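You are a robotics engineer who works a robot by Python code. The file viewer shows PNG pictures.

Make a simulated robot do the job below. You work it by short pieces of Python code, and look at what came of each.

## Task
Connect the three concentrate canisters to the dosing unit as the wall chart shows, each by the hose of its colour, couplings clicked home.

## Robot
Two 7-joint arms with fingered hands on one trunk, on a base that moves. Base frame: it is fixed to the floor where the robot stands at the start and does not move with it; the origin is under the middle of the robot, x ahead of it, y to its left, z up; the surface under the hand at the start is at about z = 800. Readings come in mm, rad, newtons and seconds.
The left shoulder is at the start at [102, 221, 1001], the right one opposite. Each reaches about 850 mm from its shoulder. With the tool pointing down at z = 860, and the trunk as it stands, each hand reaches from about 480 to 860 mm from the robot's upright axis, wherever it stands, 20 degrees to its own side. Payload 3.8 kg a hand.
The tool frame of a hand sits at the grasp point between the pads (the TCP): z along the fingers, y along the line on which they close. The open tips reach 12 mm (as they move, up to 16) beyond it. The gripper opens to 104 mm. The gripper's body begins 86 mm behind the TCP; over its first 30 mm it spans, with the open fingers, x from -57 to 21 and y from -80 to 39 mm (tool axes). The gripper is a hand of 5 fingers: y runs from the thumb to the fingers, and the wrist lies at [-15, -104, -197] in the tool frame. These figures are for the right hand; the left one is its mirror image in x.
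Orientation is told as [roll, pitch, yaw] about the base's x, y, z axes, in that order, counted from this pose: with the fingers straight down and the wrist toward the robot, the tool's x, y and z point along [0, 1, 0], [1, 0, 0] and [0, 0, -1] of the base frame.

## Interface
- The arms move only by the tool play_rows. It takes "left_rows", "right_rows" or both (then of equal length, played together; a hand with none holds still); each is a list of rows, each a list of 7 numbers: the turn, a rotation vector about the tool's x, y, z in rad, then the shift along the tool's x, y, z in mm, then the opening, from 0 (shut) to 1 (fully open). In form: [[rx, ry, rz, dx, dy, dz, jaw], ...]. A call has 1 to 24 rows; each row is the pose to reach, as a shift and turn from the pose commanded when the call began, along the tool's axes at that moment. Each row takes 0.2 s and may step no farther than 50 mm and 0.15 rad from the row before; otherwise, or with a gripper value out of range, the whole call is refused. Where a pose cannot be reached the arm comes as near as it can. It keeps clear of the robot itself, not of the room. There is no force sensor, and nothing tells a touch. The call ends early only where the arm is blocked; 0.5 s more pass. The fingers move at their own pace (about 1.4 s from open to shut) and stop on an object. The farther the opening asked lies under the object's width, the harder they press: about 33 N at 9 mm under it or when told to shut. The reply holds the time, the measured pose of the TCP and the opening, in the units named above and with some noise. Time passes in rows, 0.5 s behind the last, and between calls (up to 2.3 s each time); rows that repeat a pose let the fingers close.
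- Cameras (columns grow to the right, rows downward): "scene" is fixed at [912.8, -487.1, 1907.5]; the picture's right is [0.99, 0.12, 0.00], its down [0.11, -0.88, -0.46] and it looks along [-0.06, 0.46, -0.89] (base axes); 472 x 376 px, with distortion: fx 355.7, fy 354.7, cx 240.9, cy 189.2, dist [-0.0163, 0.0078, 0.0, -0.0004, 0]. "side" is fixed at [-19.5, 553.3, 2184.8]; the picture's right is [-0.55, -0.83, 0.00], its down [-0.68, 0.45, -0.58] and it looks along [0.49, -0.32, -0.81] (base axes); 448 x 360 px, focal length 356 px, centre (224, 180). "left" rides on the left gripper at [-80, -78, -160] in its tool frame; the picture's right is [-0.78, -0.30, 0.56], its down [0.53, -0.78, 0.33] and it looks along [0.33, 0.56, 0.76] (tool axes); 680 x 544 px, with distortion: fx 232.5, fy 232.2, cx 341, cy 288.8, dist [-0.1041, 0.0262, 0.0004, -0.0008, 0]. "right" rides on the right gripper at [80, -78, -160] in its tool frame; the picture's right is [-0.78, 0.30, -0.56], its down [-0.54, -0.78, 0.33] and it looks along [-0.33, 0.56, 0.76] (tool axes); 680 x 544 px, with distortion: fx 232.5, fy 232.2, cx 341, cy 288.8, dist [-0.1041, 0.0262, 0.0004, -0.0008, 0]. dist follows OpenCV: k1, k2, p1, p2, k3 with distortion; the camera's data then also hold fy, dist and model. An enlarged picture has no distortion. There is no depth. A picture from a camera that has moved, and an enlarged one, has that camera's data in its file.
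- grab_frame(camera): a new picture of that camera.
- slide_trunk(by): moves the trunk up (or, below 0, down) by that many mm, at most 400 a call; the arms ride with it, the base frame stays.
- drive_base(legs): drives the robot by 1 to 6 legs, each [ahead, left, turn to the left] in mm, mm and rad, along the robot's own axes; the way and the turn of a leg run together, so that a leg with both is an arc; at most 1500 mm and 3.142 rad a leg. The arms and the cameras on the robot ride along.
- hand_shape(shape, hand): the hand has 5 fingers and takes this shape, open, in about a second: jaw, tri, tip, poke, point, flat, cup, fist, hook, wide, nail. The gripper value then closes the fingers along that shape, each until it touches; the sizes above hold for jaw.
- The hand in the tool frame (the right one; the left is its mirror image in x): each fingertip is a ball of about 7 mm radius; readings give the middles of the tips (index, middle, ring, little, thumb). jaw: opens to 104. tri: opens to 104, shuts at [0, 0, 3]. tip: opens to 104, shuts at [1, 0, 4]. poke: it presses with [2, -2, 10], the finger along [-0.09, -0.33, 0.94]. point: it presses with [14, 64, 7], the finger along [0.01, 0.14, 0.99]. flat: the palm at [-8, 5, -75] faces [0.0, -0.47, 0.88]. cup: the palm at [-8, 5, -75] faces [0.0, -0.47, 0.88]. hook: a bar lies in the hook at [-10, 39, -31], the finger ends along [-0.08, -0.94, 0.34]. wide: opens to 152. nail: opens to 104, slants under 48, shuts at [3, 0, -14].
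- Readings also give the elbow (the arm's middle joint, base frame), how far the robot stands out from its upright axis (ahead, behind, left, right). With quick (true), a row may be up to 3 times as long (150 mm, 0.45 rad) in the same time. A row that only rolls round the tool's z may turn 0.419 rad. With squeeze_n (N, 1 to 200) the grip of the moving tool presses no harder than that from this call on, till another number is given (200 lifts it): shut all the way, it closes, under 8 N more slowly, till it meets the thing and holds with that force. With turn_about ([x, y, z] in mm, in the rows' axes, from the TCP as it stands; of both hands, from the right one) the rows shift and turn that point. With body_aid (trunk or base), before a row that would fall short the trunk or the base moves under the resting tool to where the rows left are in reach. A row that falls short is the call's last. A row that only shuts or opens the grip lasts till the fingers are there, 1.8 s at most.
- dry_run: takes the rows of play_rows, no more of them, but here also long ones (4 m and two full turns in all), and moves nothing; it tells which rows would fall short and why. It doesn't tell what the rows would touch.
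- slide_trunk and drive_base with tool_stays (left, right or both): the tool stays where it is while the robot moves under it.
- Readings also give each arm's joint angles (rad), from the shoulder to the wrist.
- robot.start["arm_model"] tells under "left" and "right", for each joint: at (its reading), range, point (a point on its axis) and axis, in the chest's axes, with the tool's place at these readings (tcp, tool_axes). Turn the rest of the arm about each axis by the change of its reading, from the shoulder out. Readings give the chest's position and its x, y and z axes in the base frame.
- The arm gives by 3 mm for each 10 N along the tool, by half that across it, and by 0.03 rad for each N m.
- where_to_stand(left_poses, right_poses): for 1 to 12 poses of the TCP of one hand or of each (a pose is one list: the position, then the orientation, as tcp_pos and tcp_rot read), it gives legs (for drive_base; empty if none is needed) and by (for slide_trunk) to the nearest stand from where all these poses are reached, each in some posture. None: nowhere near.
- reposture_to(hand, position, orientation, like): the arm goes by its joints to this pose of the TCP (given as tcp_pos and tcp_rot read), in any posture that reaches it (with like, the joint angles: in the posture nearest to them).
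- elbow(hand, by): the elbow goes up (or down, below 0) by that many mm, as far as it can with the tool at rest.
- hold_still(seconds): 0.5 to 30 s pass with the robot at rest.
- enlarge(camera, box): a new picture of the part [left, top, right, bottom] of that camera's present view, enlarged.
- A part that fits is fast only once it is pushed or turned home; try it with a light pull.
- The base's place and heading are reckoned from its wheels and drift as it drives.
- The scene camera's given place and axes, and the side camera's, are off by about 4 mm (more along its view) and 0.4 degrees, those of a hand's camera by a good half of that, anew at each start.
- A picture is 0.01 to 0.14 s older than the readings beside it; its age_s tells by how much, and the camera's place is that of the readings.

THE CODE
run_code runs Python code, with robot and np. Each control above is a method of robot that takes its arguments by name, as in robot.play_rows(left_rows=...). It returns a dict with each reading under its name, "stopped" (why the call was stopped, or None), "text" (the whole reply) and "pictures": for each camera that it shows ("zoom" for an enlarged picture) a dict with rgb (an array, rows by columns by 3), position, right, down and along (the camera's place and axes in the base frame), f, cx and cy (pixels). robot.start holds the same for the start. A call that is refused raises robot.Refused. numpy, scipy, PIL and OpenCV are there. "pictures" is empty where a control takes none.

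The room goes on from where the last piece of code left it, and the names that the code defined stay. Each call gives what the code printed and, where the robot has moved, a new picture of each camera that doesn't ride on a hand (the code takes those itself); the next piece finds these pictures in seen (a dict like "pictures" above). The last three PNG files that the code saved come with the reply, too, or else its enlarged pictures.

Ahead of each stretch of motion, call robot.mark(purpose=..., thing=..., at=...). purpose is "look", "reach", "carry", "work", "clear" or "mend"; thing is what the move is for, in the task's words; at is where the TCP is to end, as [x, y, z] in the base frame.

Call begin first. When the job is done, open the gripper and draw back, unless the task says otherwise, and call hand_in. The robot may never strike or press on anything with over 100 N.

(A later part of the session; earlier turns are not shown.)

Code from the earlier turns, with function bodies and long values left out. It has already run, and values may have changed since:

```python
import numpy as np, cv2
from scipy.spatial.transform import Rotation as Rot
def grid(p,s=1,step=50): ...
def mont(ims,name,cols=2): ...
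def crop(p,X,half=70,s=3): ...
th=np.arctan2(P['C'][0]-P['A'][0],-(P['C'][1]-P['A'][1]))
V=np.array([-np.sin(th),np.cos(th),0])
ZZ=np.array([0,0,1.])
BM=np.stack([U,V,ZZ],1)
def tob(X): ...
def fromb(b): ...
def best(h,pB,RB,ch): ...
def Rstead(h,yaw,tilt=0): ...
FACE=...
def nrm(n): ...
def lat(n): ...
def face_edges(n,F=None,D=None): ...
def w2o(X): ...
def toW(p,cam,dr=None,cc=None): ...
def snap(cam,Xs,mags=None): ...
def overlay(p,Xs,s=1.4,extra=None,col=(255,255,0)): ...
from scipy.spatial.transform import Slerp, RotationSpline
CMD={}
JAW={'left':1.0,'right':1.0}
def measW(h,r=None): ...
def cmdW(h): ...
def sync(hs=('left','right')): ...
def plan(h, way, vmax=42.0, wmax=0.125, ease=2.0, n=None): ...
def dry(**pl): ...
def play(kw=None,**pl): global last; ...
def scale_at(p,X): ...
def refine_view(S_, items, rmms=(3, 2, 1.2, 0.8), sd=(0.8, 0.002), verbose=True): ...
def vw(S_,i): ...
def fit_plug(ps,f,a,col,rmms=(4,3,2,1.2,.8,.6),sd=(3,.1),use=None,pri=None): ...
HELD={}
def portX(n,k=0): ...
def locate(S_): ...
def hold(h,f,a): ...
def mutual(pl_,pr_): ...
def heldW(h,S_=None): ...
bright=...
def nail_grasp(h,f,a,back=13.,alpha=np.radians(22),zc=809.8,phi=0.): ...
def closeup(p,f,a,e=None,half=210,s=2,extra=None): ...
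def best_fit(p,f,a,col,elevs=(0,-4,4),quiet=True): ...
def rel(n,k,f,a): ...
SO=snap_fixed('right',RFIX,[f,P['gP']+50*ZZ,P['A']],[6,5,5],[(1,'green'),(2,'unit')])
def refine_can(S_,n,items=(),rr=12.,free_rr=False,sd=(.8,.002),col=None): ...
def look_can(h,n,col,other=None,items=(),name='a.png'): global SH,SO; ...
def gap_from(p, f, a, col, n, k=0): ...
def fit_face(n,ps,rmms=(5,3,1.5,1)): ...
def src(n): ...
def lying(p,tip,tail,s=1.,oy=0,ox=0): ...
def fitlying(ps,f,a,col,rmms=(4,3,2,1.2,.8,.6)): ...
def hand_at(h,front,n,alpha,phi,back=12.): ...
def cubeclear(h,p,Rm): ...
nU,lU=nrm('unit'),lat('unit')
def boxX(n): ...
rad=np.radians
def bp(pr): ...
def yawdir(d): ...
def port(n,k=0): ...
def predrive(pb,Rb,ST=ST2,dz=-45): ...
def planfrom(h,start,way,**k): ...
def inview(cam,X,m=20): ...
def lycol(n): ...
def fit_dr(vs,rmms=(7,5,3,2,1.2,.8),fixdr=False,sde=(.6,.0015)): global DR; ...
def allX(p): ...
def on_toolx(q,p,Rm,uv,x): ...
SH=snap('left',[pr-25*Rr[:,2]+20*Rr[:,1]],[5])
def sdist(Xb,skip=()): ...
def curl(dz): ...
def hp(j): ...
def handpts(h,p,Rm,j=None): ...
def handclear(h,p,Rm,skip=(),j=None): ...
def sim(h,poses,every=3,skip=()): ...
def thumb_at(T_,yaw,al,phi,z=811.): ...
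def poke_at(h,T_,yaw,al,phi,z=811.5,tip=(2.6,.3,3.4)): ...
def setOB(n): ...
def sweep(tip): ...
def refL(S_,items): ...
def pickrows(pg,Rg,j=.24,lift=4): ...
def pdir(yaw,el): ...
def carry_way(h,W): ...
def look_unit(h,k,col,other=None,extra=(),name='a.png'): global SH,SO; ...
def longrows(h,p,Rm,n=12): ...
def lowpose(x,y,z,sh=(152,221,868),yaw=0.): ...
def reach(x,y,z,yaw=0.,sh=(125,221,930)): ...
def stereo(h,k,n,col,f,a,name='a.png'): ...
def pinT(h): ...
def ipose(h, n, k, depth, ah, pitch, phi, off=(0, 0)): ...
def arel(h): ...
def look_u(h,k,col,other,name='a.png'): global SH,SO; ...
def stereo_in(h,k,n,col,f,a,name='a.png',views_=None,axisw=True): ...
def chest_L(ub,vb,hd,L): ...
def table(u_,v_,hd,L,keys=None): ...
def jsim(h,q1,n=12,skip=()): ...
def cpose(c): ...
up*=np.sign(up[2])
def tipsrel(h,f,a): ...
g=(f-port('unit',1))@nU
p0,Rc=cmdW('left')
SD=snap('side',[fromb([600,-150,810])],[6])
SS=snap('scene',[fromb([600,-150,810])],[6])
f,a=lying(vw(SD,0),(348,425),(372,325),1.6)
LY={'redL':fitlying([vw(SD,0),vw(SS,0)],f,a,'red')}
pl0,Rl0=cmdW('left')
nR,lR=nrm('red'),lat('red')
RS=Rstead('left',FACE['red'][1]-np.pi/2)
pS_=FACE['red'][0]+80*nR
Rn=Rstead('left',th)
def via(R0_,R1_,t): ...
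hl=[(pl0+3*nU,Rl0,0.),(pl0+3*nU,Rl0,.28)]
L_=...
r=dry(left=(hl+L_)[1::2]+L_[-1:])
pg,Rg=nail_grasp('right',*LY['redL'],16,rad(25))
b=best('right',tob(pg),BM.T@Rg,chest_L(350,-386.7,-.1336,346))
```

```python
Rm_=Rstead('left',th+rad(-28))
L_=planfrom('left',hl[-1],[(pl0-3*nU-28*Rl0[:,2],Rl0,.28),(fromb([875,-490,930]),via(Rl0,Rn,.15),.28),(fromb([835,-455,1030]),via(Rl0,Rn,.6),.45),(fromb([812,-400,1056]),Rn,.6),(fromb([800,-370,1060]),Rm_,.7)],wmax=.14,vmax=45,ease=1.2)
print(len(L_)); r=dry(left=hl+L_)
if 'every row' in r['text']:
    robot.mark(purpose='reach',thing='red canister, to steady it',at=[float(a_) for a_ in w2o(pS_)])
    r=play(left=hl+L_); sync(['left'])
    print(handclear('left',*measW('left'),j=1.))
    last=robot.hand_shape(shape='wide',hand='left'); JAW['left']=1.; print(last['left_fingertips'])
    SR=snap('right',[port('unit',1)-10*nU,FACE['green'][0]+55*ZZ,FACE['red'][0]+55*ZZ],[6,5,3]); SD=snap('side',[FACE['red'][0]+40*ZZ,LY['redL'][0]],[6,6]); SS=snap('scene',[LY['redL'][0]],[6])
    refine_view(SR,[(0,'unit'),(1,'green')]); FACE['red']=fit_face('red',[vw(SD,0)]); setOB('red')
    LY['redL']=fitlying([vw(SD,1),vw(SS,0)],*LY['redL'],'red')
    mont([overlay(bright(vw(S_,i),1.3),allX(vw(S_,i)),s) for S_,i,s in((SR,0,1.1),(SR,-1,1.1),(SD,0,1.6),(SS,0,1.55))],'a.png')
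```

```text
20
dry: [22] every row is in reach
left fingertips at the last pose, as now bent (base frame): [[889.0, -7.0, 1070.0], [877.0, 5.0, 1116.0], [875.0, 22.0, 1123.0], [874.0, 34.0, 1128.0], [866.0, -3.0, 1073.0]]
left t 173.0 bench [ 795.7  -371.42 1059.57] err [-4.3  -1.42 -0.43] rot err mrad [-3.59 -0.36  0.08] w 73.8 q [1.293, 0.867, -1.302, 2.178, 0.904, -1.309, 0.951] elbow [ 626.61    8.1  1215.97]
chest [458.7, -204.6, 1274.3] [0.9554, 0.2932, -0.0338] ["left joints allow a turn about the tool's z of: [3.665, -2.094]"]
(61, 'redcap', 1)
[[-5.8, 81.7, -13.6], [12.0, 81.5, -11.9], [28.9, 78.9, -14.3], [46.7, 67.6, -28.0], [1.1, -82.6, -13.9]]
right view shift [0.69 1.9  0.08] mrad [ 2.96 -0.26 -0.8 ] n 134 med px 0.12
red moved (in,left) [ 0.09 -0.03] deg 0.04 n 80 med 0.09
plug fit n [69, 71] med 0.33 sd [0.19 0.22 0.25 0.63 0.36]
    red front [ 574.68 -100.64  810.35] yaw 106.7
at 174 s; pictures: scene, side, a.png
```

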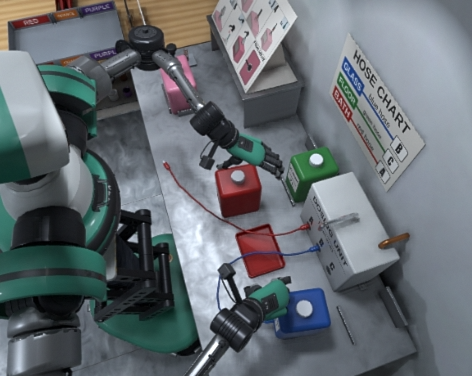

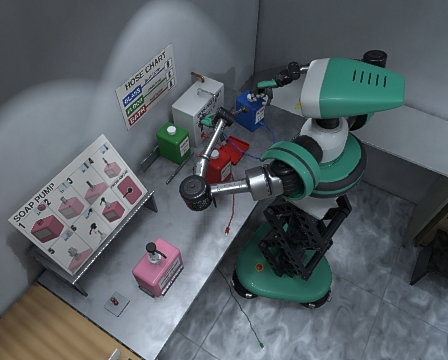

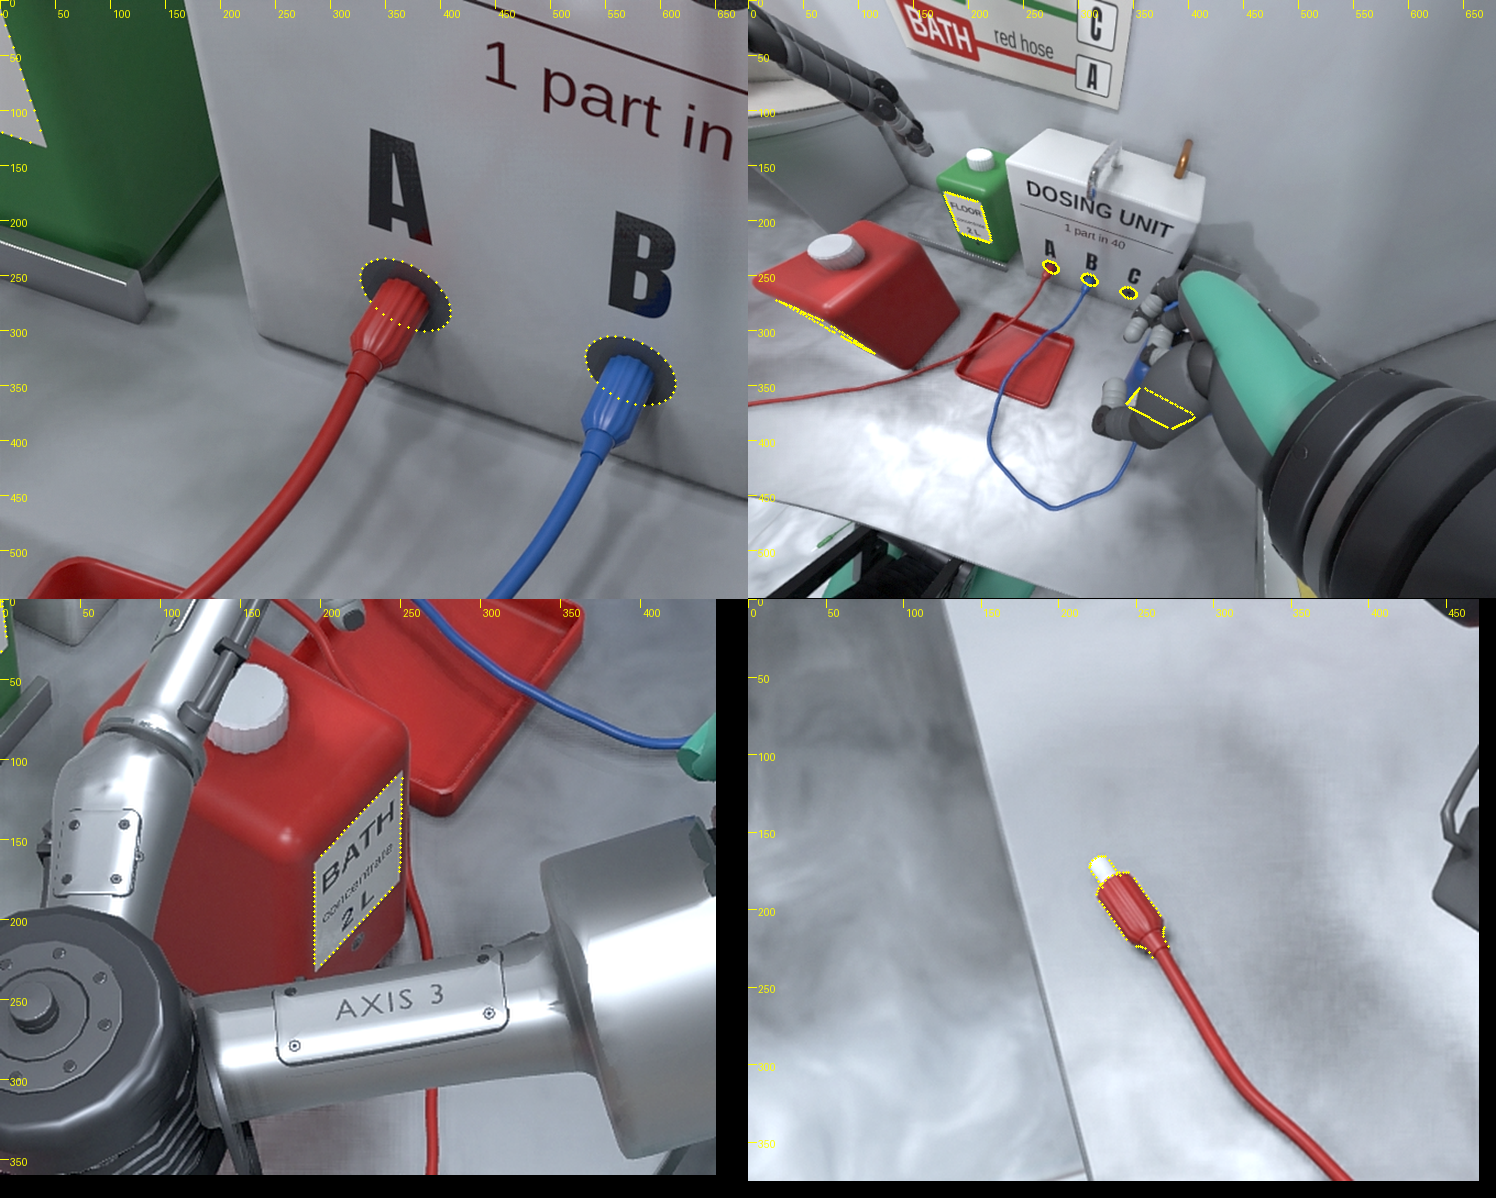

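```python
p,Rm=measW('left'); CMD['left']=(w2o(p+2*V+.5*ZZ),CMD['left'][1]); sync(['right'])
nR,lR=nrm('red'),lat('red'); RS=Rstead('left',FACE['red'][1]-np.pi/2); pS_=FACE['red'][0]+80*nR; pS_[2]=950
L_=plan('left',[(pS_+85*ZZ,RS,.88),(pS_+40*ZZ,RS,.86),(pS_,RS,.8)],n=17)+[(pS_,RS,j) for j in(.73,.66,.61,.61,.61)]
f,a=LY['redL']; pg,Rg=nail_grasp('right',f,a,16,rad(25)); pr0,Rr0=cmdW('right')
R1=plan('right',[(fromb([668,-560,945]),via(Rr0,Rg,.2),.26),(fromb([622,-400,880]),via(Rr0,Rg,.5),.24),(fromb([600,-220,850]),via(Rr0,Rg,.9),.24),(pg+30*ZZ-15*a,Rg,.24),(pg+17*ZZ,Rg,.24)],n=22)
sim('right',R1,3,('bench',)); sim('left',L_,5,('bench','red','redcap')); print([mutual(a_[:2],b_[:2])[0] for a_,b_ in zip(L_,R1)]); r=dry(left=L_,right=R1)
if 'every row' in r['text']:
    robot.mark(purpose='reach',thing='red canister (left hand) and the free red coupling (right hand)',at=[float(a_) for a_ in w2o(pg)])
    r=play(dict(squeeze_n=40),left=L_,right=R1); print(r['left_fingertips'],r['right_fingertips'])
    SR=snap('right',[f-5*a,FACE['red'][0]+55*ZZ,FACE['green'][0]+55*ZZ,FACE['blue'][0]+55*ZZ],[6,3,5,6]); SD=snap('side',[FACE['red'][0]+40*ZZ],[6]); SL=snap('left',[port('red'),port('unit',-1),FACE['blue'][0]+55*ZZ],[4,4,5])
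    mont([overlay(bright(vw(S_,i),1.3),allX(vw(S_,i)),s) for S_,i,s in((SR,0,.95),(SR,1,.95),(SR,-1,.95),(SD,0,1.4),(SL,0,.95),(SL,-1,.95))],'a.png',3)
```

```text
0 [ 733. -656. 1029.] j0.28 e0.0 q [ 0.61  1.54 -0.8   2.24  1.3  -0.65  0.81] lim0.28 elb [ 337. -899. 1258.] arm 175 blue hand (64, 'bluecap', 9)
3 [ 691. -602.  975.] j0.27 e0.0 q [ 0.49  1.49 -0.9   2.37  0.88 -0.59  1.1 ] lim0.15 elb [ 339. -897. 1239.] arm 160 blue hand (59, 'blue', 11)
6 [ 655. -528.  927.] j0.26 e0.0 q [ 0.37  1.27 -1.    2.42  0.46 -0.73  1.3 ] lim0.10 elb [ 356. -882. 1174.] arm 173 blue hand (107, 'blue', 15)
9 [ 631. -443.  892.] j0.25 e0.0 q [ 0.3   0.96 -1.11  2.37  0.2  -0.9   1.31] lim0.15 elb [ 374. -836. 1093.] arm 184 bench hand (78, 'red', 3)
12 [ 615. -352.  871.] j0.24 e0.0 q [ 0.3   0.64 -1.24  2.23  0.04 -1.03  1.28] lim0.28 elb [ 395. -766. 1033.] arm 136 red hand (34, 'red', 3)
15 [ 605. -259.  857.] j0.24 e0.0 q [ 0.32  0.34 -1.34  2.02 -0.04 -1.09  1.25] lim0.50 elb [ 417. -687. 1001.] arm 118 red hand (55, 'red', 3)
18 [ 591. -166.  839.] j0.24 e0.0 q [ 0.31  0.06 -1.41  1.73 -0.12 -1.07  1.27] lim0.46 elb [ 427. -604.  992.] arm 132 bench hand (86, 'red', 15)
21 [ 579. -112.  813.] j0.24 e0.0 q [ 0.29 -0.12 -1.46  1.48 -0.2  -0.99  1.32] lim0.29 elb [ 424. -553.  996.] arm 105 bench hand (129, 'red', 15)
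0 [ 796. -368. 1060.] j1.00 e0.0 q [ 1.29  0.88 -1.3   2.18  0.92 -1.29  0.92] lim0.34 elb [ 624.   12. 1217.] arm 171 pump hand (113, 'unit', 0)
5 [ 793. -343. 1057.] j0.95 e0.0 q [ 1.28  1.03 -1.27  2.12  1.28 -1.04  0.26] lim0.40 elb [ 597.   44. 1225.] arm 161 pump hand (135, 'unit', 0)
10 [ 791. -329. 1045.] j0.90 e0.0 q [ 1.25  1.01 -1.25  1.95  1.68 -1.07 -0.47] lim0.57 elb [ 599.   41. 1220.] arm 154 shelf hand (154, 'unit', 11)
15 [ 791. -328.  958.] j0.81 e0.0 q [ 1.12  0.93 -1.3   1.78  1.74 -1.03 -0.86] lim0.73 elb [ 604.   25. 1187.] arm 91 redcap hand (124, 'green', 11)
20 [ 791. -328.  950.] j0.61 e0.0 q [ 1.1   0.93 -1.31  1.77  1.73 -1.02 -0.87] lim0.74 elb [ 603.   24. 1185.] arm 84 redcap hand (122, 'green', 11)
21 [ 791. -328.  950.] j0.61 e0.0 q [ 1.1   0.93 -1.31  1.77  1.73 -1.02 -0.87] lim0.74 elb [ 603.   24. 1185.] arm 84 redcap hand (122, 'green', 11)
[214, 217, 221, 225, 215, 202, 189, 178, 169, 163, 156, 151, 150, 145, 140, 137, 142, 149, 160, 176, 192, 198]
dry: [22, 22] every row is in reach
left fingertips at the last pose, as now bent (base frame): [[878.0, -46.0, 962.0], [895.0, -39.0, 960.0], [909.0, -32.0, 962.0], [924.0, -17.0, 977.0], [830.0, 112.0, 963.0]]
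right fingertips at the last pose, as now bent (base frame): [[587.0, 157.0, 828.0], [585.0, 122.0, 854.0], [594.0, 105.0, 855.0], [601.0, 95.0, 856.0], [554.0, 126.0, 830.0]]
left t 178.8 bench [ 791.2  -328.66  949.67] err [-0.07 -0.8  -0.33] rot err mrad [0.   0.   3.22] w 95.9 q [1.1, 0.927, -1.309, 1.775, 1.724, -1.021, -0.862] elbow [ 604.43   23.54 1183.57]
right t 178.8 bench [ 574.74 -111.13  815.67] err [-3.79  0.6   2.76] rot err mrad [1.69 3.64 1.91] w 25.8 q [0.337, -0.113, -1.51, 1.485, -0.169, -0.997, 1.377] elbow [ 436.07 -556.66 1001.07]
chest [458.7, -204.6, 1274.6] [0.9554, 0.2934, -0.0336] ["left joints allow a turn about the tool's z of: [2.443, -3.316]", "right joints allow a turn about the tool's z of: [0.175, -1.92]"]
[[-6.1, 61.2, 0.8], [11.1, 55.8, 2.2], [27.5, 57.3, 0.2], [43.1, 57.0, -18.2], [0.7, -56.7, 1.8]] [[1.9, 20.4, -11.8], [-8.2, -2.9, -46.1], [-25.0, -7.5, -55.8], [-35.9, -9.0, -62.3], [1.9, -21.4, -15.9]]
at 179 s; pictures: scene, side, a.png
```

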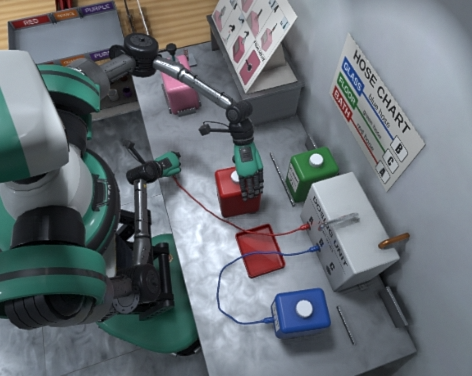

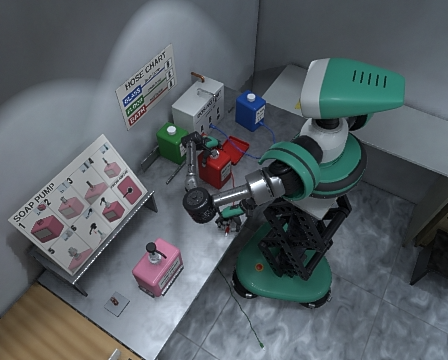

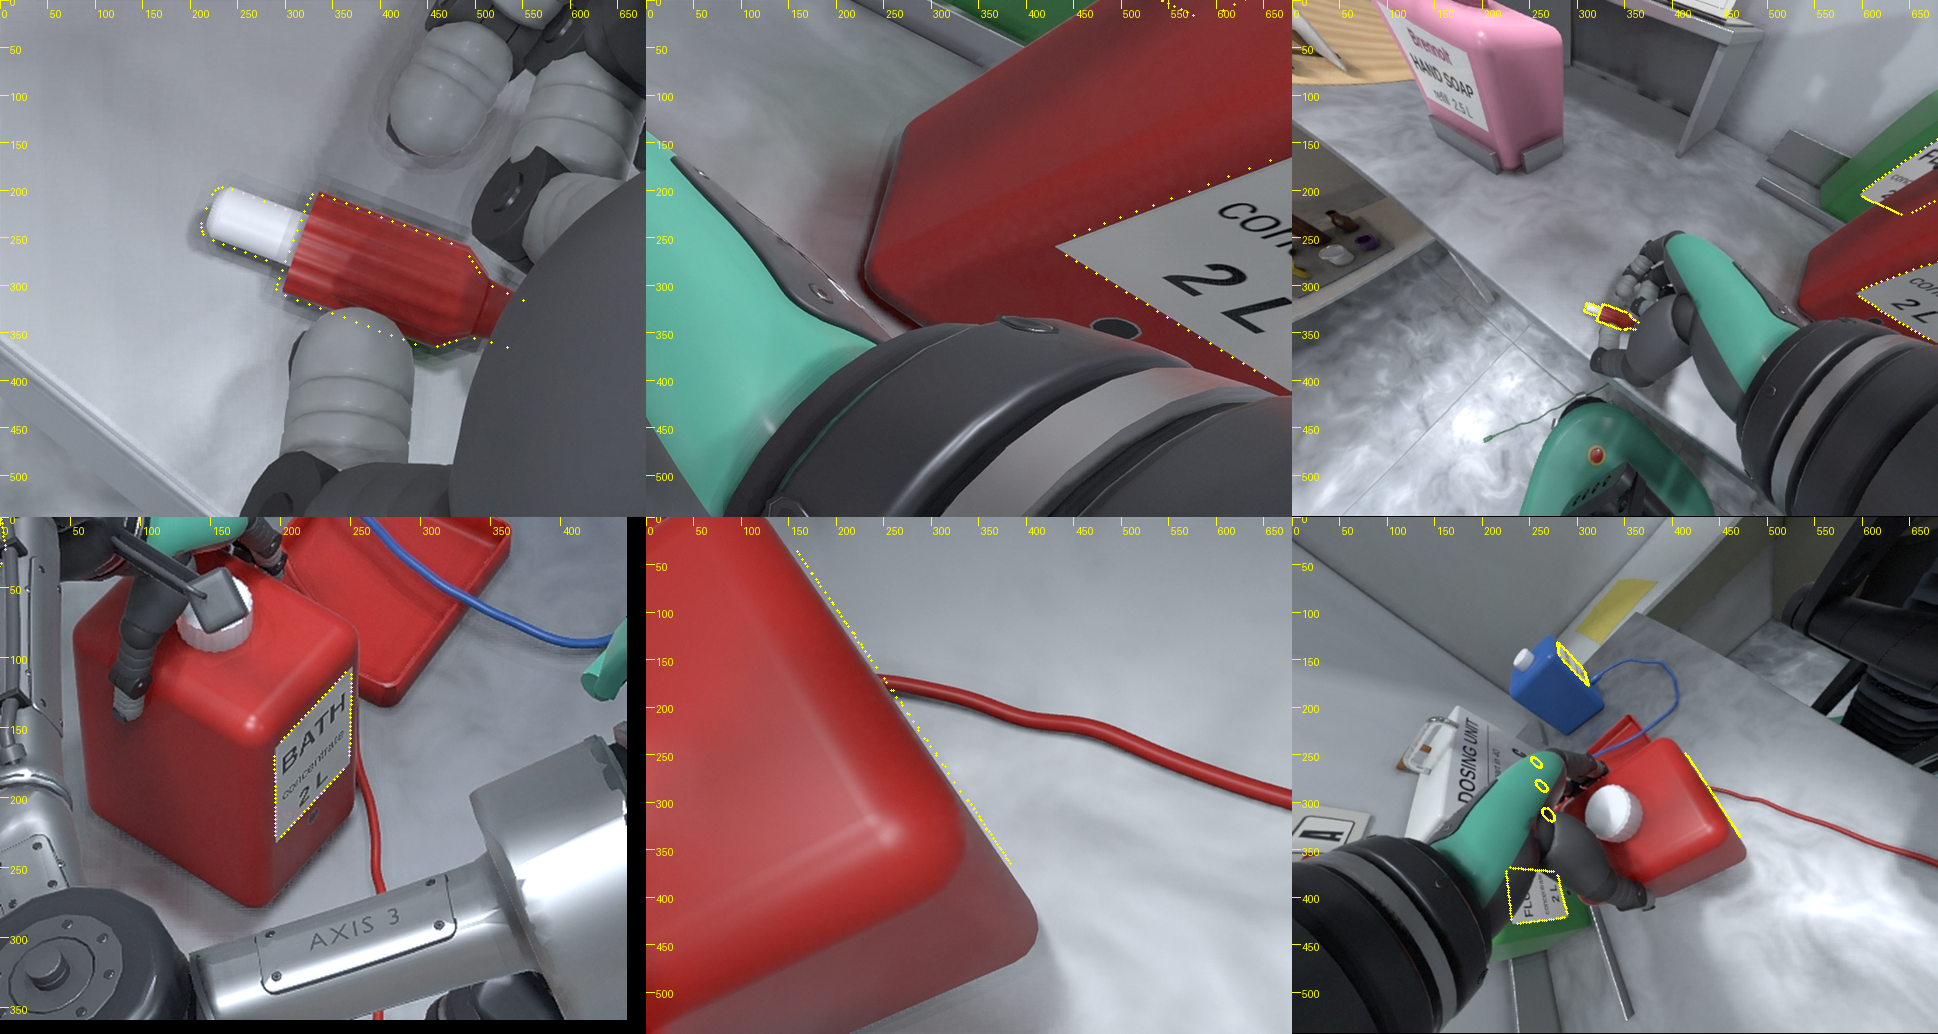

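```python
FACE['red']=fit_face('red',[vw(SD,0)]); setOB('red'); nR,lR=nrm('red'),lat('red')
refL(SR,[(0,'redL'),(1,'red'),(2,'green')]); locate(SR); f,a=LY['redL']; tipsrel('right',f,a)
SL=snap('left',[port('red'),FACE['green'][0]+55*ZZ,FACE['blue'][0]+55*ZZ],[6,4,5]); refine_can(SL,'red',[(1,'green'),(2,'blue')],13.8); LFIX=SL['pose']
pg,Rg=nail_grasp('right',f,a,16,rad(24)); pg=pg-.6*ZZ
HELD['right']=(np.array([17.3,-1.3,-8.3]),np.array([.94,0,.34])/np.hypot(.94,.34)); R_=tob(port('red')); PHR=.6
WR=[([590,-150,880],88,8,.1),([615,-235,905],50,12,.3),([645,-300,885],10,9,.5)]
tg=ipose('right','red',0,-16,25,5,PHR); wayR=carry_way('right',WR)+[tg]
pk=pickrows(pg,Rg,lift=3); pl=planfrom('right',pk[-1],wayR,vmax=34,wmax=.135,ease=2); print(len(pl))
JL=JAW['right']; JAW['right']=0.; sim('right',pk[-1:]+pl+[ipose('right','red',0,16,25,0,PHR)],2,('bench',)); print([mutual(measW('left'),b_[:2])[0] for b_ in pl+[ipose('right','red',0,16,25,0,PHR)]]); JAW['right']=JL
r=dry(right=pk[2:3]+pk[-1:]+pl+[ipose('right','red',0,24,25,0,PHR)])
```

```text
red moved (in,left) [ 0.01 -0.03] deg 0.00 n 80 med 0.08
DR [ 1.44  0.47 -0.13  5.53] [('redL', 65, 0.6), ('red', 32, 0.2), ('green', 27, 0.2)]
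   right [-1.05  0.17  0.41] [-0.03  0.47 -2.13]
right located [ 575.41 -108.33  814.03] vs cmd [-3.12  3.4   1.13] mrad [0.63 3.2  3.34] vs reading [ 0.67  2.8  -1.64]
tips s,y,up [[-10.79  18.85  15.17]
 [-12.66 -22.95  18.88]] camera (np.float64(191.14028083509945), 'bench')
outline: shift [-1.95 -0.23  1.5 ] mrad [-1.66 -1.51 -2.06] rr 13.80 n 48 166 med px 0.31
17
0 [ 579. -112.  819.] j0.00 e0.0 q [ 0.35 -0.12 -1.51  1.5  -0.17 -1.03  1.36] lim0.28 elb [ 439. -554. 1002.] arm 113 bench hand (129, 'red', 15)
2 [ 583. -133.  841.] j0.00 e0.0 q [ 0.31 -0.07 -1.46  1.62 -0.2  -1.14  1.43] lim0.33 elb [ 429. -567.  996.] arm 135 bench hand (114, 'red', 15)
4 [ 591. -170.  869.] j0.00 e0.0 q [ 0.23 -0.01 -1.39  1.79 -0.27 -1.31  1.58] lim0.39 elb [ 407. -582.  988.] arm 154 red hand (96, 'red', 14)
6 [ 598. -205.  882.] j0.00 e0.0 q [ 0.14  0.03 -1.32  1.9  -0.36 -1.43  1.75] lim0.43 elb [ 382. -590.  983.] arm 159 red hand (79, 'red', 3)
8 [ 605. -236.  889.] j0.00 e0.0 q [ 0.06  0.04 -1.26  1.96 -0.44 -1.52  1.91] lim0.44 elb [ 359. -591.  981.] arm 161 red hand (67, 'red', 3)
10 [ 613. -261.  887.] j0.00 e0.0 q [-0.02  0.02 -1.2   1.98 -0.51 -1.59  2.08] lim0.42 elb [ 339. -584.  981.] arm 158 red hand (66, 'red', 3)
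12 [ 622. -284.  879.] j0.00 e0.0 q [-0.09 -0.01 -1.12  1.97 -0.56 -1.63  2.25] lim0.38 elb [ 323. -572.  982.] arm 148 red hand (67, 'red', 3)
14 [ 638. -300.  867.] j0.00 e0.0 q [-0.13 -0.09 -1.03  1.91 -0.58 -1.66  2.41] lim0.32 elb [ 316. -552.  986.] arm 128 red hand (63, 'red', 2)
16 [ 666. -308.  842.] j0.00 e0.0 q [-0.12 -0.18 -0.91  1.78 -0.56 -1.62  2.55] lim0.22 elb [ 325. -528.  991.] arm 90 red hand (42, 'red', 2)
18 [ 702. -313.  840.] j0.00 e0.0 q [-0.05 -0.23 -0.83  1.7  -0.52 -1.61  2.53] lim0.17 elb [ 350. -519.  993.] arm 53 red hand (6, 'red', 0)
[198, 186, 174, 166, 150, 136, 123, 111, 101, 95, 90, 88, 88, 89, 93, 84, 78, 47]
dry: [20] every row is in reach
right fingertips at the last pose, as now bent (base frame): [[781.0, -10.0, 840.0], [756.0, -14.0, 875.0], [738.0, -18.0, 878.0], [726.0, -21.0, 880.0], [769.0, 21.0, 865.0]]
at 179 s; pictures: scene, side, 813_zoom.png, 814_zoom.png, 815_zoom.png
```

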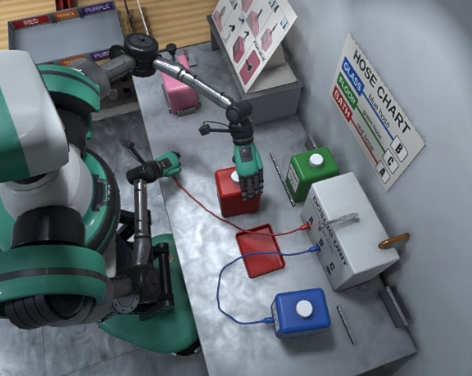

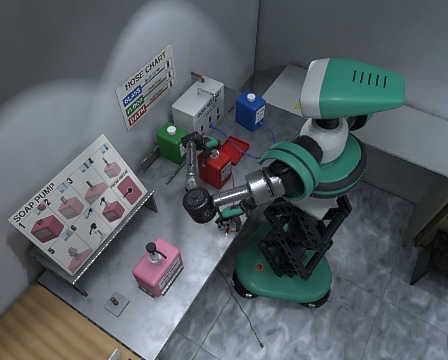

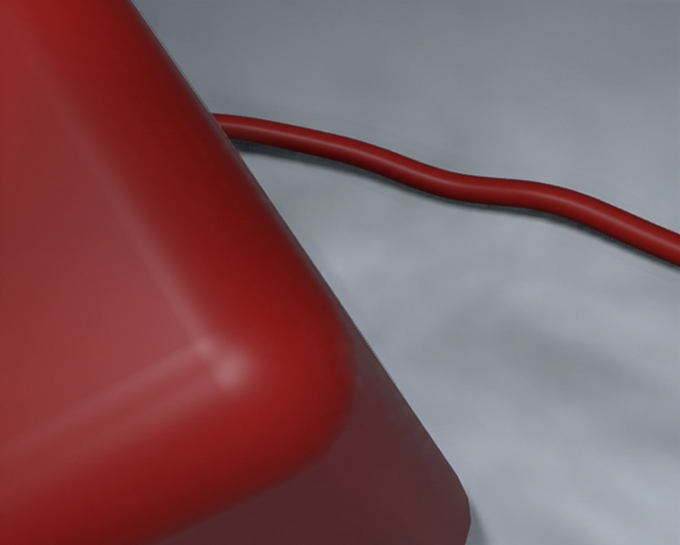

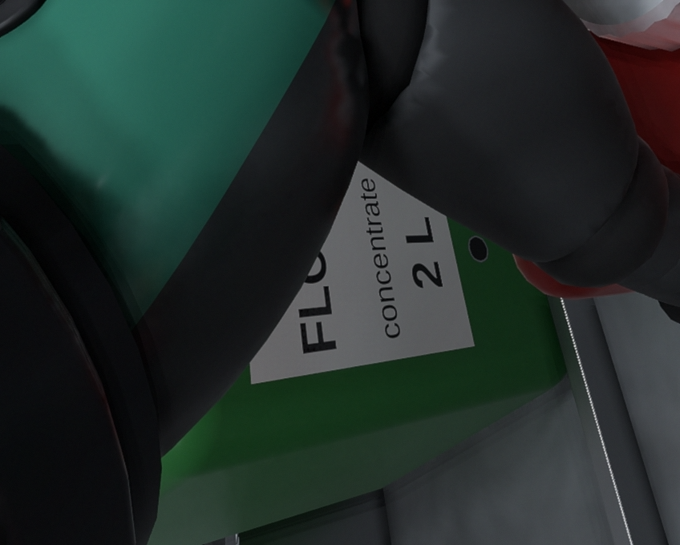

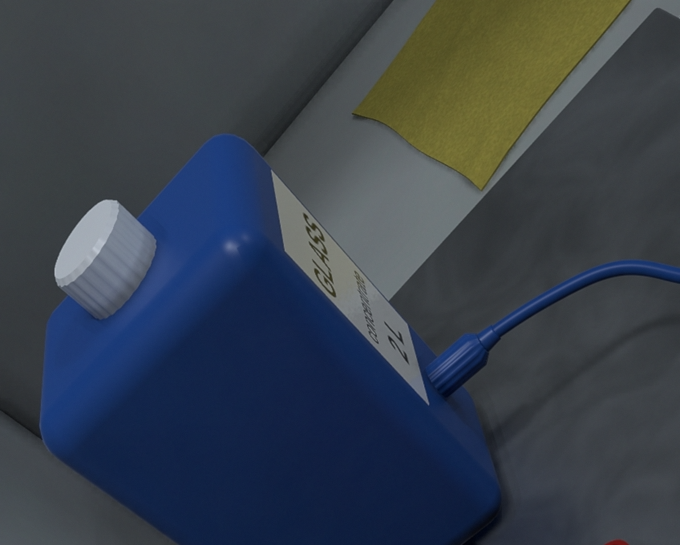

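```python
robot.mark(purpose='reach',thing='free coupling of the red hose',at=[float(a_) for a_ in w2o(pg)])
r=play(dict(squeeze_n=5),right=pk); print(r['right_fingertips'],r['right_gripper_width'])
def setfix(S_,pose): S_['pose']=pose; return S_
def look_c(h,n,col,other,fixpose):
    global SH,SO
    f,a=heldW(h); SH=snap(h,[f-2*a,FACE[n][0]+55*ZZ],[6,2]); SO=setfix(snap(other,[f-2*a],[6]),fixpose)
    refine_can(SH,n,[(1,n)] if (toW(SH['rep'],h)['position']-FACE[n][0])@nrm(n)<-18 else [],13.8); locate(SH); f,a=heldW(h,SH); print('if not slipped:',end=''); rel(n,0,f,a); return f,a
if 6<r['right_gripper_width']<14:
    robot.mark(purpose='carry',thing='red hose coupling to the red canister',at=[float(a_) for a_ in w2o(tg[0])])
    r=play(right=pl); print(r['right_fingertips'],r['right_gripper_width'])
    f,a=look_c('right','red','red','left',LFIX)
    f,a=stereo('right',0,'red','red',f,a); tipsrel('right',f,a)
```

```text
right t 181.4 bench [ 578.12 -113.12  818.97] err [-0.48 -1.15 -0.26] rot err mrad [ 1.36 -0.64  0.91] w 10.0 q [0.353, -0.119, -1.513, 1.497, -0.162, -1.028, 1.37] elbow [ 438.82 -557.37 1000.47]
chest [458.8, -205.0, 1274.4] [0.9554, 0.2933, -0.0336] ["right joints allow a turn about the tool's z of: [0.175, -1.92]"]
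[[2.6, 12.0, -12.7], [-9.9, -3.7, -53.7], [-25.0, -7.0, -62.8], [-36.3, -7.3, -67.5], [2.9, -14.0, -15.1]] 10.0
right t 185.3 bench [ 669.55 -310.65  838.67] err [-0.86 -1.92  0.31] rot err mrad [-2.73  3.02 -3.98] w 10.0 q [0.131, -0.028, -1.082, 1.763, -0.272, -1.735, 2.819] elbow [ 389.71 -579.09  985.37]
chest [459.7, -205.6, 1273.9] [0.9554, 0.2933, -0.0337] ["right joints allow a turn about the tool's z of: [0.175, -4.712]"]
[[2.6, 12.0, -12.7], [-8.8, -2.8, -56.9], [-25.2, -5.9, -62.9], [-36.8, -5.8, -69.2], [2.9, -14.0, -15.1]] 10.0
outline: shift [0.02 3.58 0.55] mrad [-0.67 -1.85  0.88] rr 13.83 n 23 103 med px 0.11
right located [ 670.36 -307.19  840.48] vs cmd [-0.05  1.54  2.11] mrad [-3.19  0.46 -4.16] vs reading [0.81 3.46 1.81]
if not slipped:   front vs port (in,left,up) [-30.17   2.19   1.15] tip [-16.22   1.43   2.18] yaw -3.1 elev 4.2
plug fit n [56, 53] med 0.65 sd [0.07 0.05 0.23 0.23 0.76]
held: front [ 15.45  -1.2  -10.17] axis [ 0.94 -0.01  0.35] alpha 20.3 axis at x=0 [ -0.97 -15.88]
   front vs port (in,left,up) [-32.63   1.61   1.85] tip [-18.68   1.06   2.91] yaw -2.2 elev 4.3
tips s,y,up [[-13.12  13.2   -2.08]
 [-13.3  -12.8    0.27]] camera (np.float64(68.53062279781102), 'red')
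at 185 s; pictures: scene, side, a.png
```

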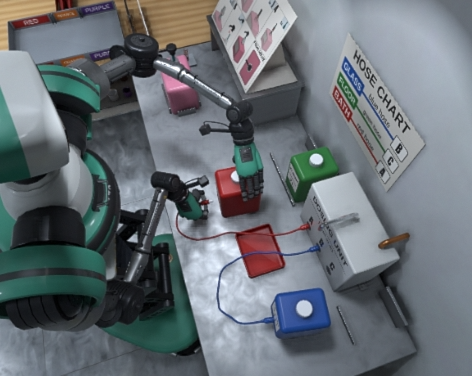

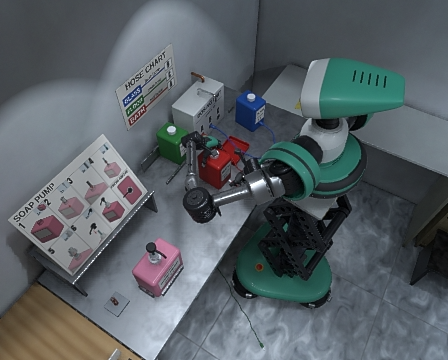

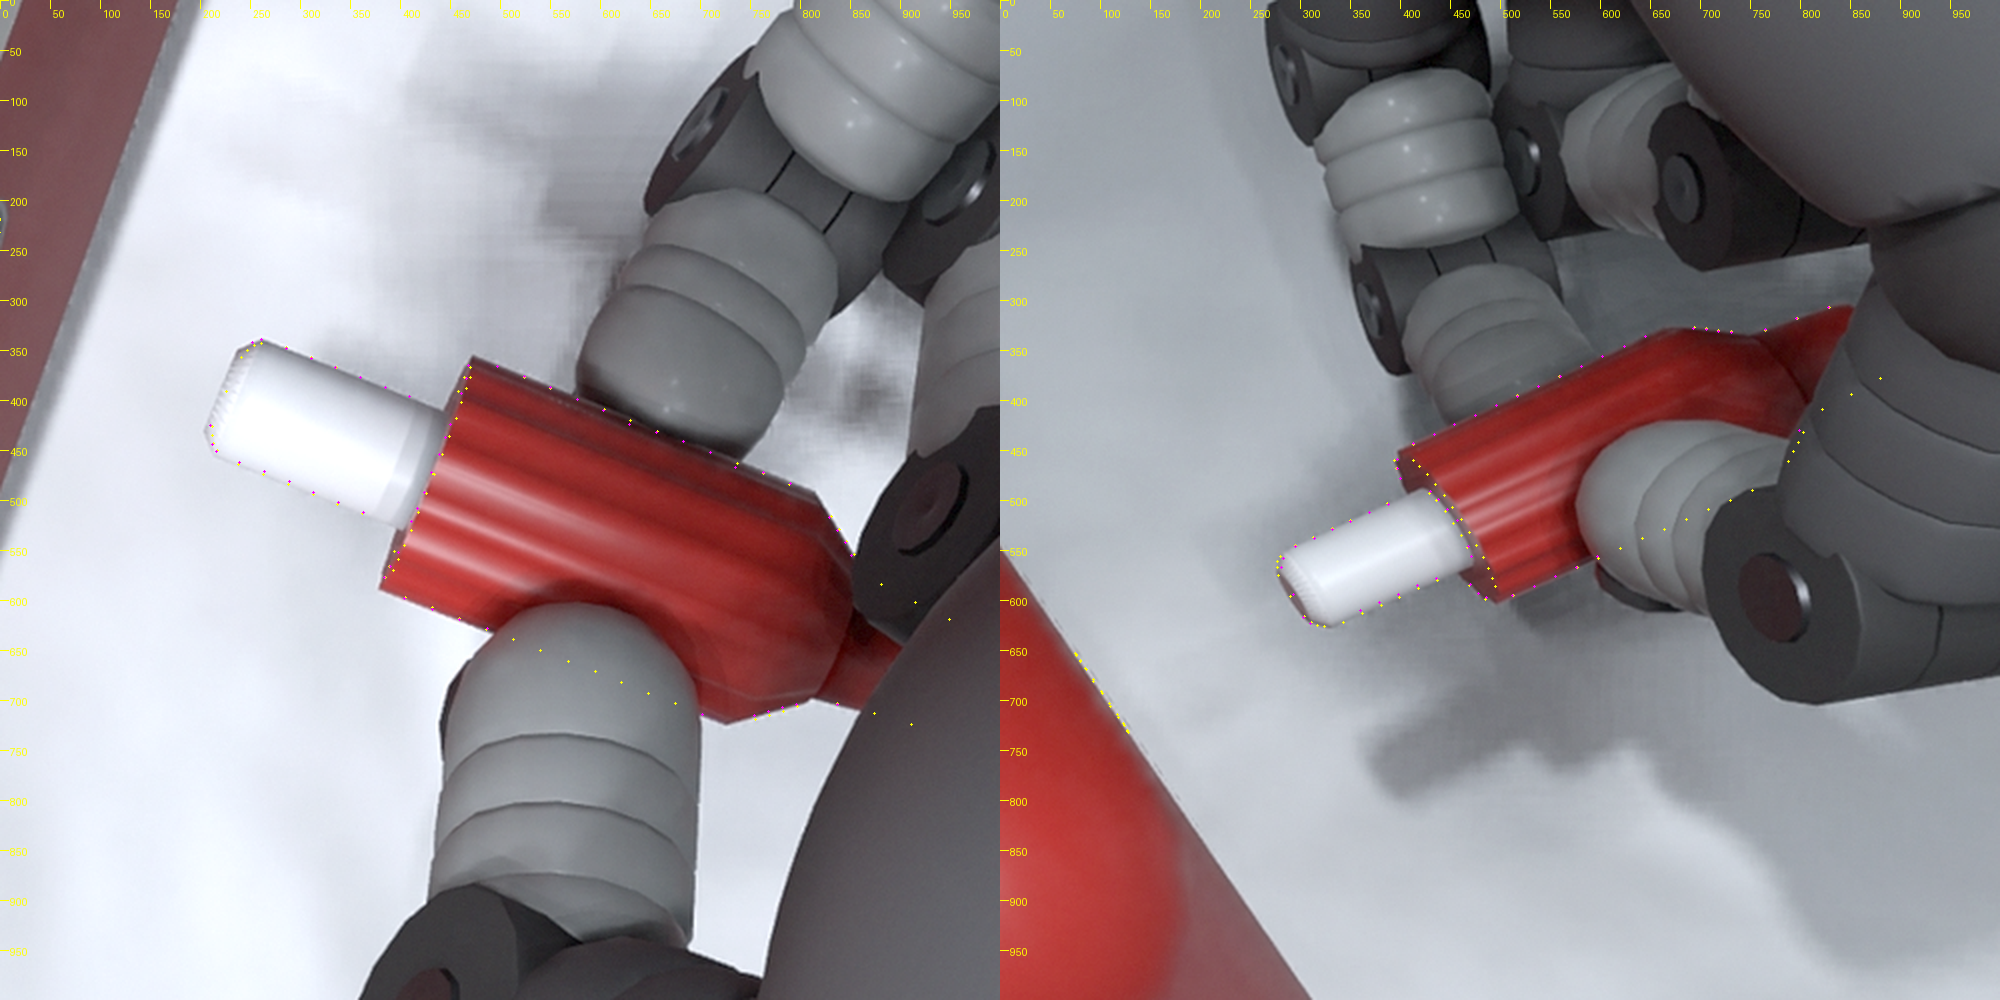

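```python
f1,a1,e=best_fit(vw(SH,0),f,a,'red'); rel('red',0,f1,a1); tipsrel('right',f1,a1)
f2,a2,e=best_fit(vw(SO,0),f,a,'red'); rel('red',0,f2,a2)
SD=snap('side',[port('red')],[6]); SS=snap('scene',[port('red')-20*nR],[6])
mont([overlay(bright(vw(SH,1),1.3),np.vstack([face_edges('red')[0],portX('red')]),1.45),closeup(vw(SD,0),f,a,None,60,8,portX('red')),closeup(vw(SS,0),f,a,None,90,5,portX('red')),overlay(bright(crop(vw(SH,1),port('red'),60,8),1.5),portX('red'),1)],'a.png')
```

```text
scores [(38.4, 5.6), (38.4, 5.5), (38.4, 5.5)]
   front vs port (in,left,up) [-32.53   1.64   1.47] tip [-18.61   1.04   2.83] yaw -2.5 elev 5.6
tips s,y,up [[-13.33  13.01  -1.47]
 [-13.24 -12.99   0.9 ]] camera (np.float64(68.53062279781102), 'red')
   scores [(40.0, 8.3), (39.9, 6.5), (39.0, 7.7)]
   front vs port (in,left,up) [-33.12   1.38   1.19] tip [-19.27   1.13   3.22] yaw -1.0 elev 8.3
at 185 s; pictures: a.png
```

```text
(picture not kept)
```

```python
hold('right',(f+f1)/2,(a+a1)/np.linalg.norm(a+a1))
tg=ipose('right','red',0,-4,23,23-arel('right'),PHR)
r=play(right=plan('right',[tg],vmax=10))
def look_c4(h,n,col,other,fixpose,inside=False,gap=None,name='a.png'):
    f,a=look_c(h,n,col,other,fixpose); SS=snap('scene',[f],[6]); SD=snap('side',[f],[6]); ps=[vw(SH,0),vw(SO,0),vw(SS,0),vw(SD,0)]
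    if inside: g=(f-port(n))@nrm(n); return stereo_in(h,0,n,col,port(n)+(min(g-1,0) if gap is None else -gap)*nrm(n),nrm(n),name,ps)
    f,a,ed=fit_plug(ps,f,a,col,sd=(4,.25),rmms=(2,1.2,.8,.5)); hold(h,f,a); rel(n,0,f,a); ims=[]
    for p,e in zip(ps,ed): hf=int(np.clip(40/scale_at(p,f),45,250)); ims.append(closeup(p,f,a,e,hf,max(1,400//hf),portX(n)))
    mont(ims,name); return f,a
f,a=look_c4('right','red','red','left',LFIX); tipsrel('right',f,a)
```

```text
held: front [15.43 -1.11 -9.99] axis [ 0.94 -0.02  0.34] alpha 19.7 axis at x=0 [ -0.81 -15.51]
right t 186.5 bench [ 683.82 -313.12  837.67] err [-0.39 -3.45 -0.91] rot err mrad [4.3  1.88 3.01] w 10.0 q [0.209, -0.017, -1.079, 1.726, -0.162, -1.737, 2.829] elbow [ 409.44 -585.48  989.97]
chest [459.8, -206.0, 1274.2] [0.9555, 0.2932, -0.0335] ["right joints allow a turn about the tool's z of: [0.524, -4.712]"]
outline: shift [0.31 4.16 2.06] mrad [-1.43  0.21  2.94] rr 13.81 n 25 105 med px 0.12
right located [ 684.05 -308.88  838.34] vs cmd [-0.16  0.78 -0.24] mrad [ 6.84 -1.19 -1.89] vs reading [0.23 4.24 0.67]
if not slipped:   front vs port (in,left,up) [-18.23   1.11  -0.95] tip [-4.26  0.63 -0.28] yaw -2.0 elev 2.7
plug fit n [59, 21, 61, 49] med 0.73 sd [0.09 0.06 0.25 0.26 0.94]
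held: front [ 16.1   -1.71 -11.17] axis [ 0.95 -0.03  0.31] alpha 17.9 axis at x=0 [ -1.17 -16.38]
   front vs port (in,left,up) [-18.06   0.84   0.49] tip [-4.12  0.26  1.63] yaw -2.4 elev 4.6
tips s,y,up [[-13.75  13.71  -2.7 ]
 [-13.37 -12.29  -0.32]] camera (np.float64(58.274749837253964), 'red')
at 186 s; pictures: scene, side, a.png
```

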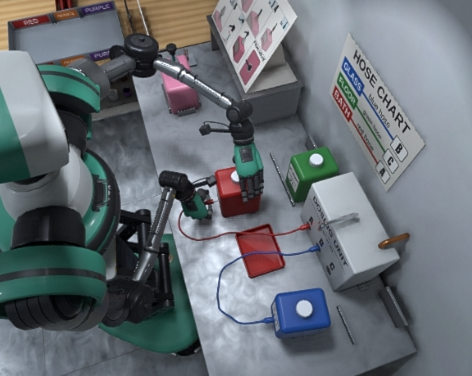

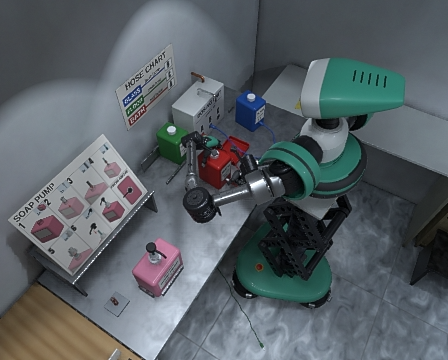

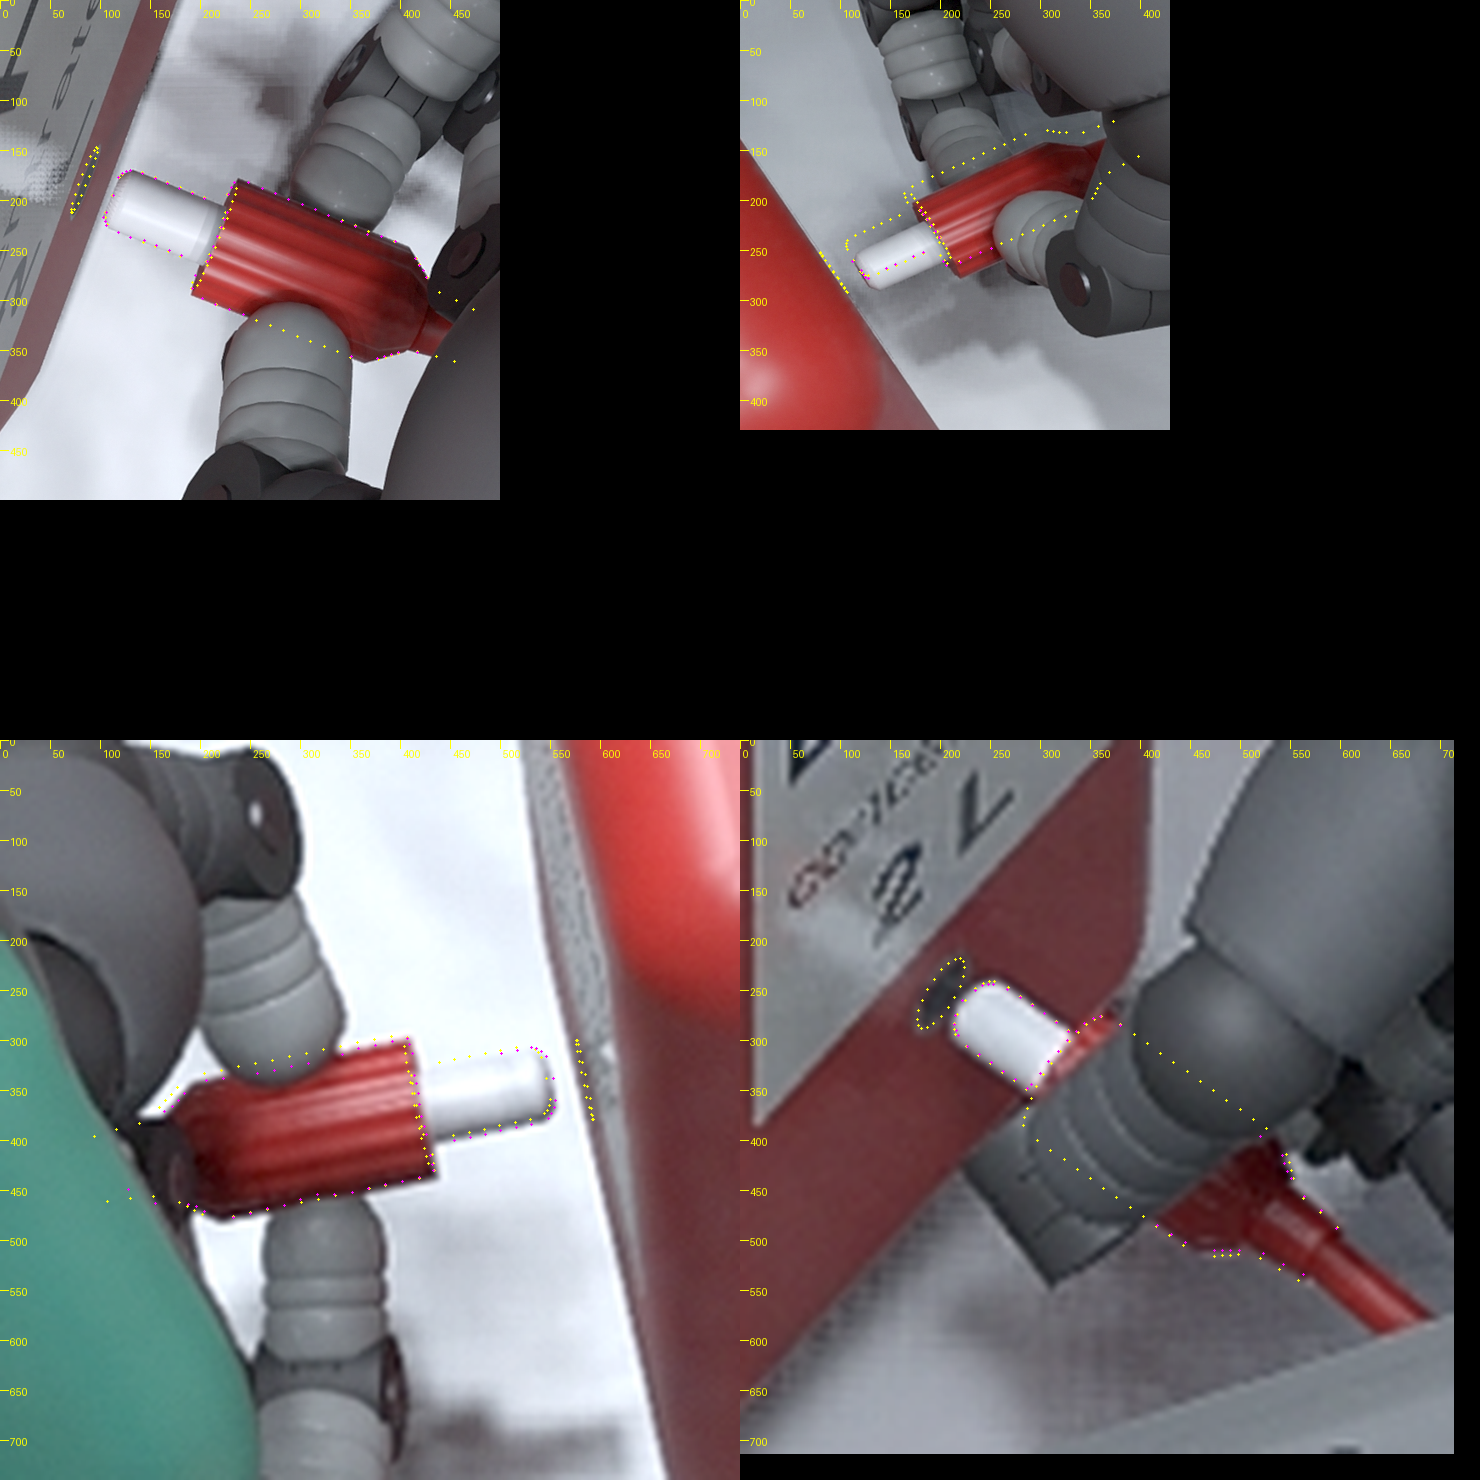

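```python
SS=snap('scene',[f],[6]); SD=snap('side',[port('red')+30*ZZ],[6]); print(fit_face('red',[vw(SD,0)]))
for ps in([vw(SH,0),vw(SS,0),vw(SD,0)],[vw(SS,0),vw(SD,0)],[vw(SH,0),vw(SD,0)]):
    f1,a1,ed=fit_plug(ps,f,a,'red',sd=(4,.25),rmms=(1.5,1,.8,.5)); rel('red',0,f1,a1)
f1,a1,e=best_fit(vw(SH,0),f,a,'red'); rel('red',0,f1,a1)
SL=snap('left',[port('red'),FACE['green'][0]+55*ZZ,FACE['blue'][0]+55*ZZ],[6,4,5]); refine_can(SL,'red',[(1,'green'),(2,'blue')],13.8); print(tob(SL['pose']['position']-LFIX['position']))
f2,a2,ed=fit_plug([vw(SH,0),vw(SL,0)],f,a,'red',sd=(4,.25),rmms=(2,1.5,1,.8,.5)); rel('red',0,f2,a2)
mont([closeup(vw(SL,0),f2,a2,None,200,2,portX('red'))],'a.png',1)
```

```text
red moved (in,left) [ 0.   -0.01] deg 0.01 n 80 med 0.09
[array([780.43,   9.31, 852.32]), np.float64(0.34334642771858076)]
plug fit n [59, 61, 49] med 0.54 sd [0.09 0.08 0.31 0.26 1.01]
   front vs port (in,left,up) [-17.93   0.86   0.36] tip [-3.96  0.35  1.14] yaw -2.1 elev 3.2
plug fit n [61, 48] med 0.38 sd [0.17 0.16 0.3  0.59 1.04]
   front vs port (in,left,up) [-17.77   0.6    0.2 ] tip [-3.8  -0.03  0.87] yaw -2.6 elev 2.7
plug fit n [59, 49] med 0.49 sd [0.1  0.08 0.34 0.28 1.04]
   front vs port (in,left,up) [-18.06   0.83   0.63] tip [-4.11  0.28  1.67] yaw -2.2 elev 4.2
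   scores [(46.0, 5.0), (46.0, 5.0), (45.9, 5.1)]
   front vs port (in,left,up) [-18.13   0.94   0.02] tip [-4.19  0.37  1.24] yaw -2.3 elev 5.0
outline: shift [-0.93  0.23  0.87] mrad [-1.88 -0.16  0.64] rr 13.81 n 46 169 med px 0.28
[ 0.19 -1.36  0.57]
plug fit n [59, 45] med 0.74 sd [0.08 0.05 0.24 0.23 0.83]
   front vs port (in,left,up) [-18.19   0.56   2.3 ] tip [-4.23  0.02  3.27] yaw -2.2 elev 4.0
at 186 s; pictures: a.png
```

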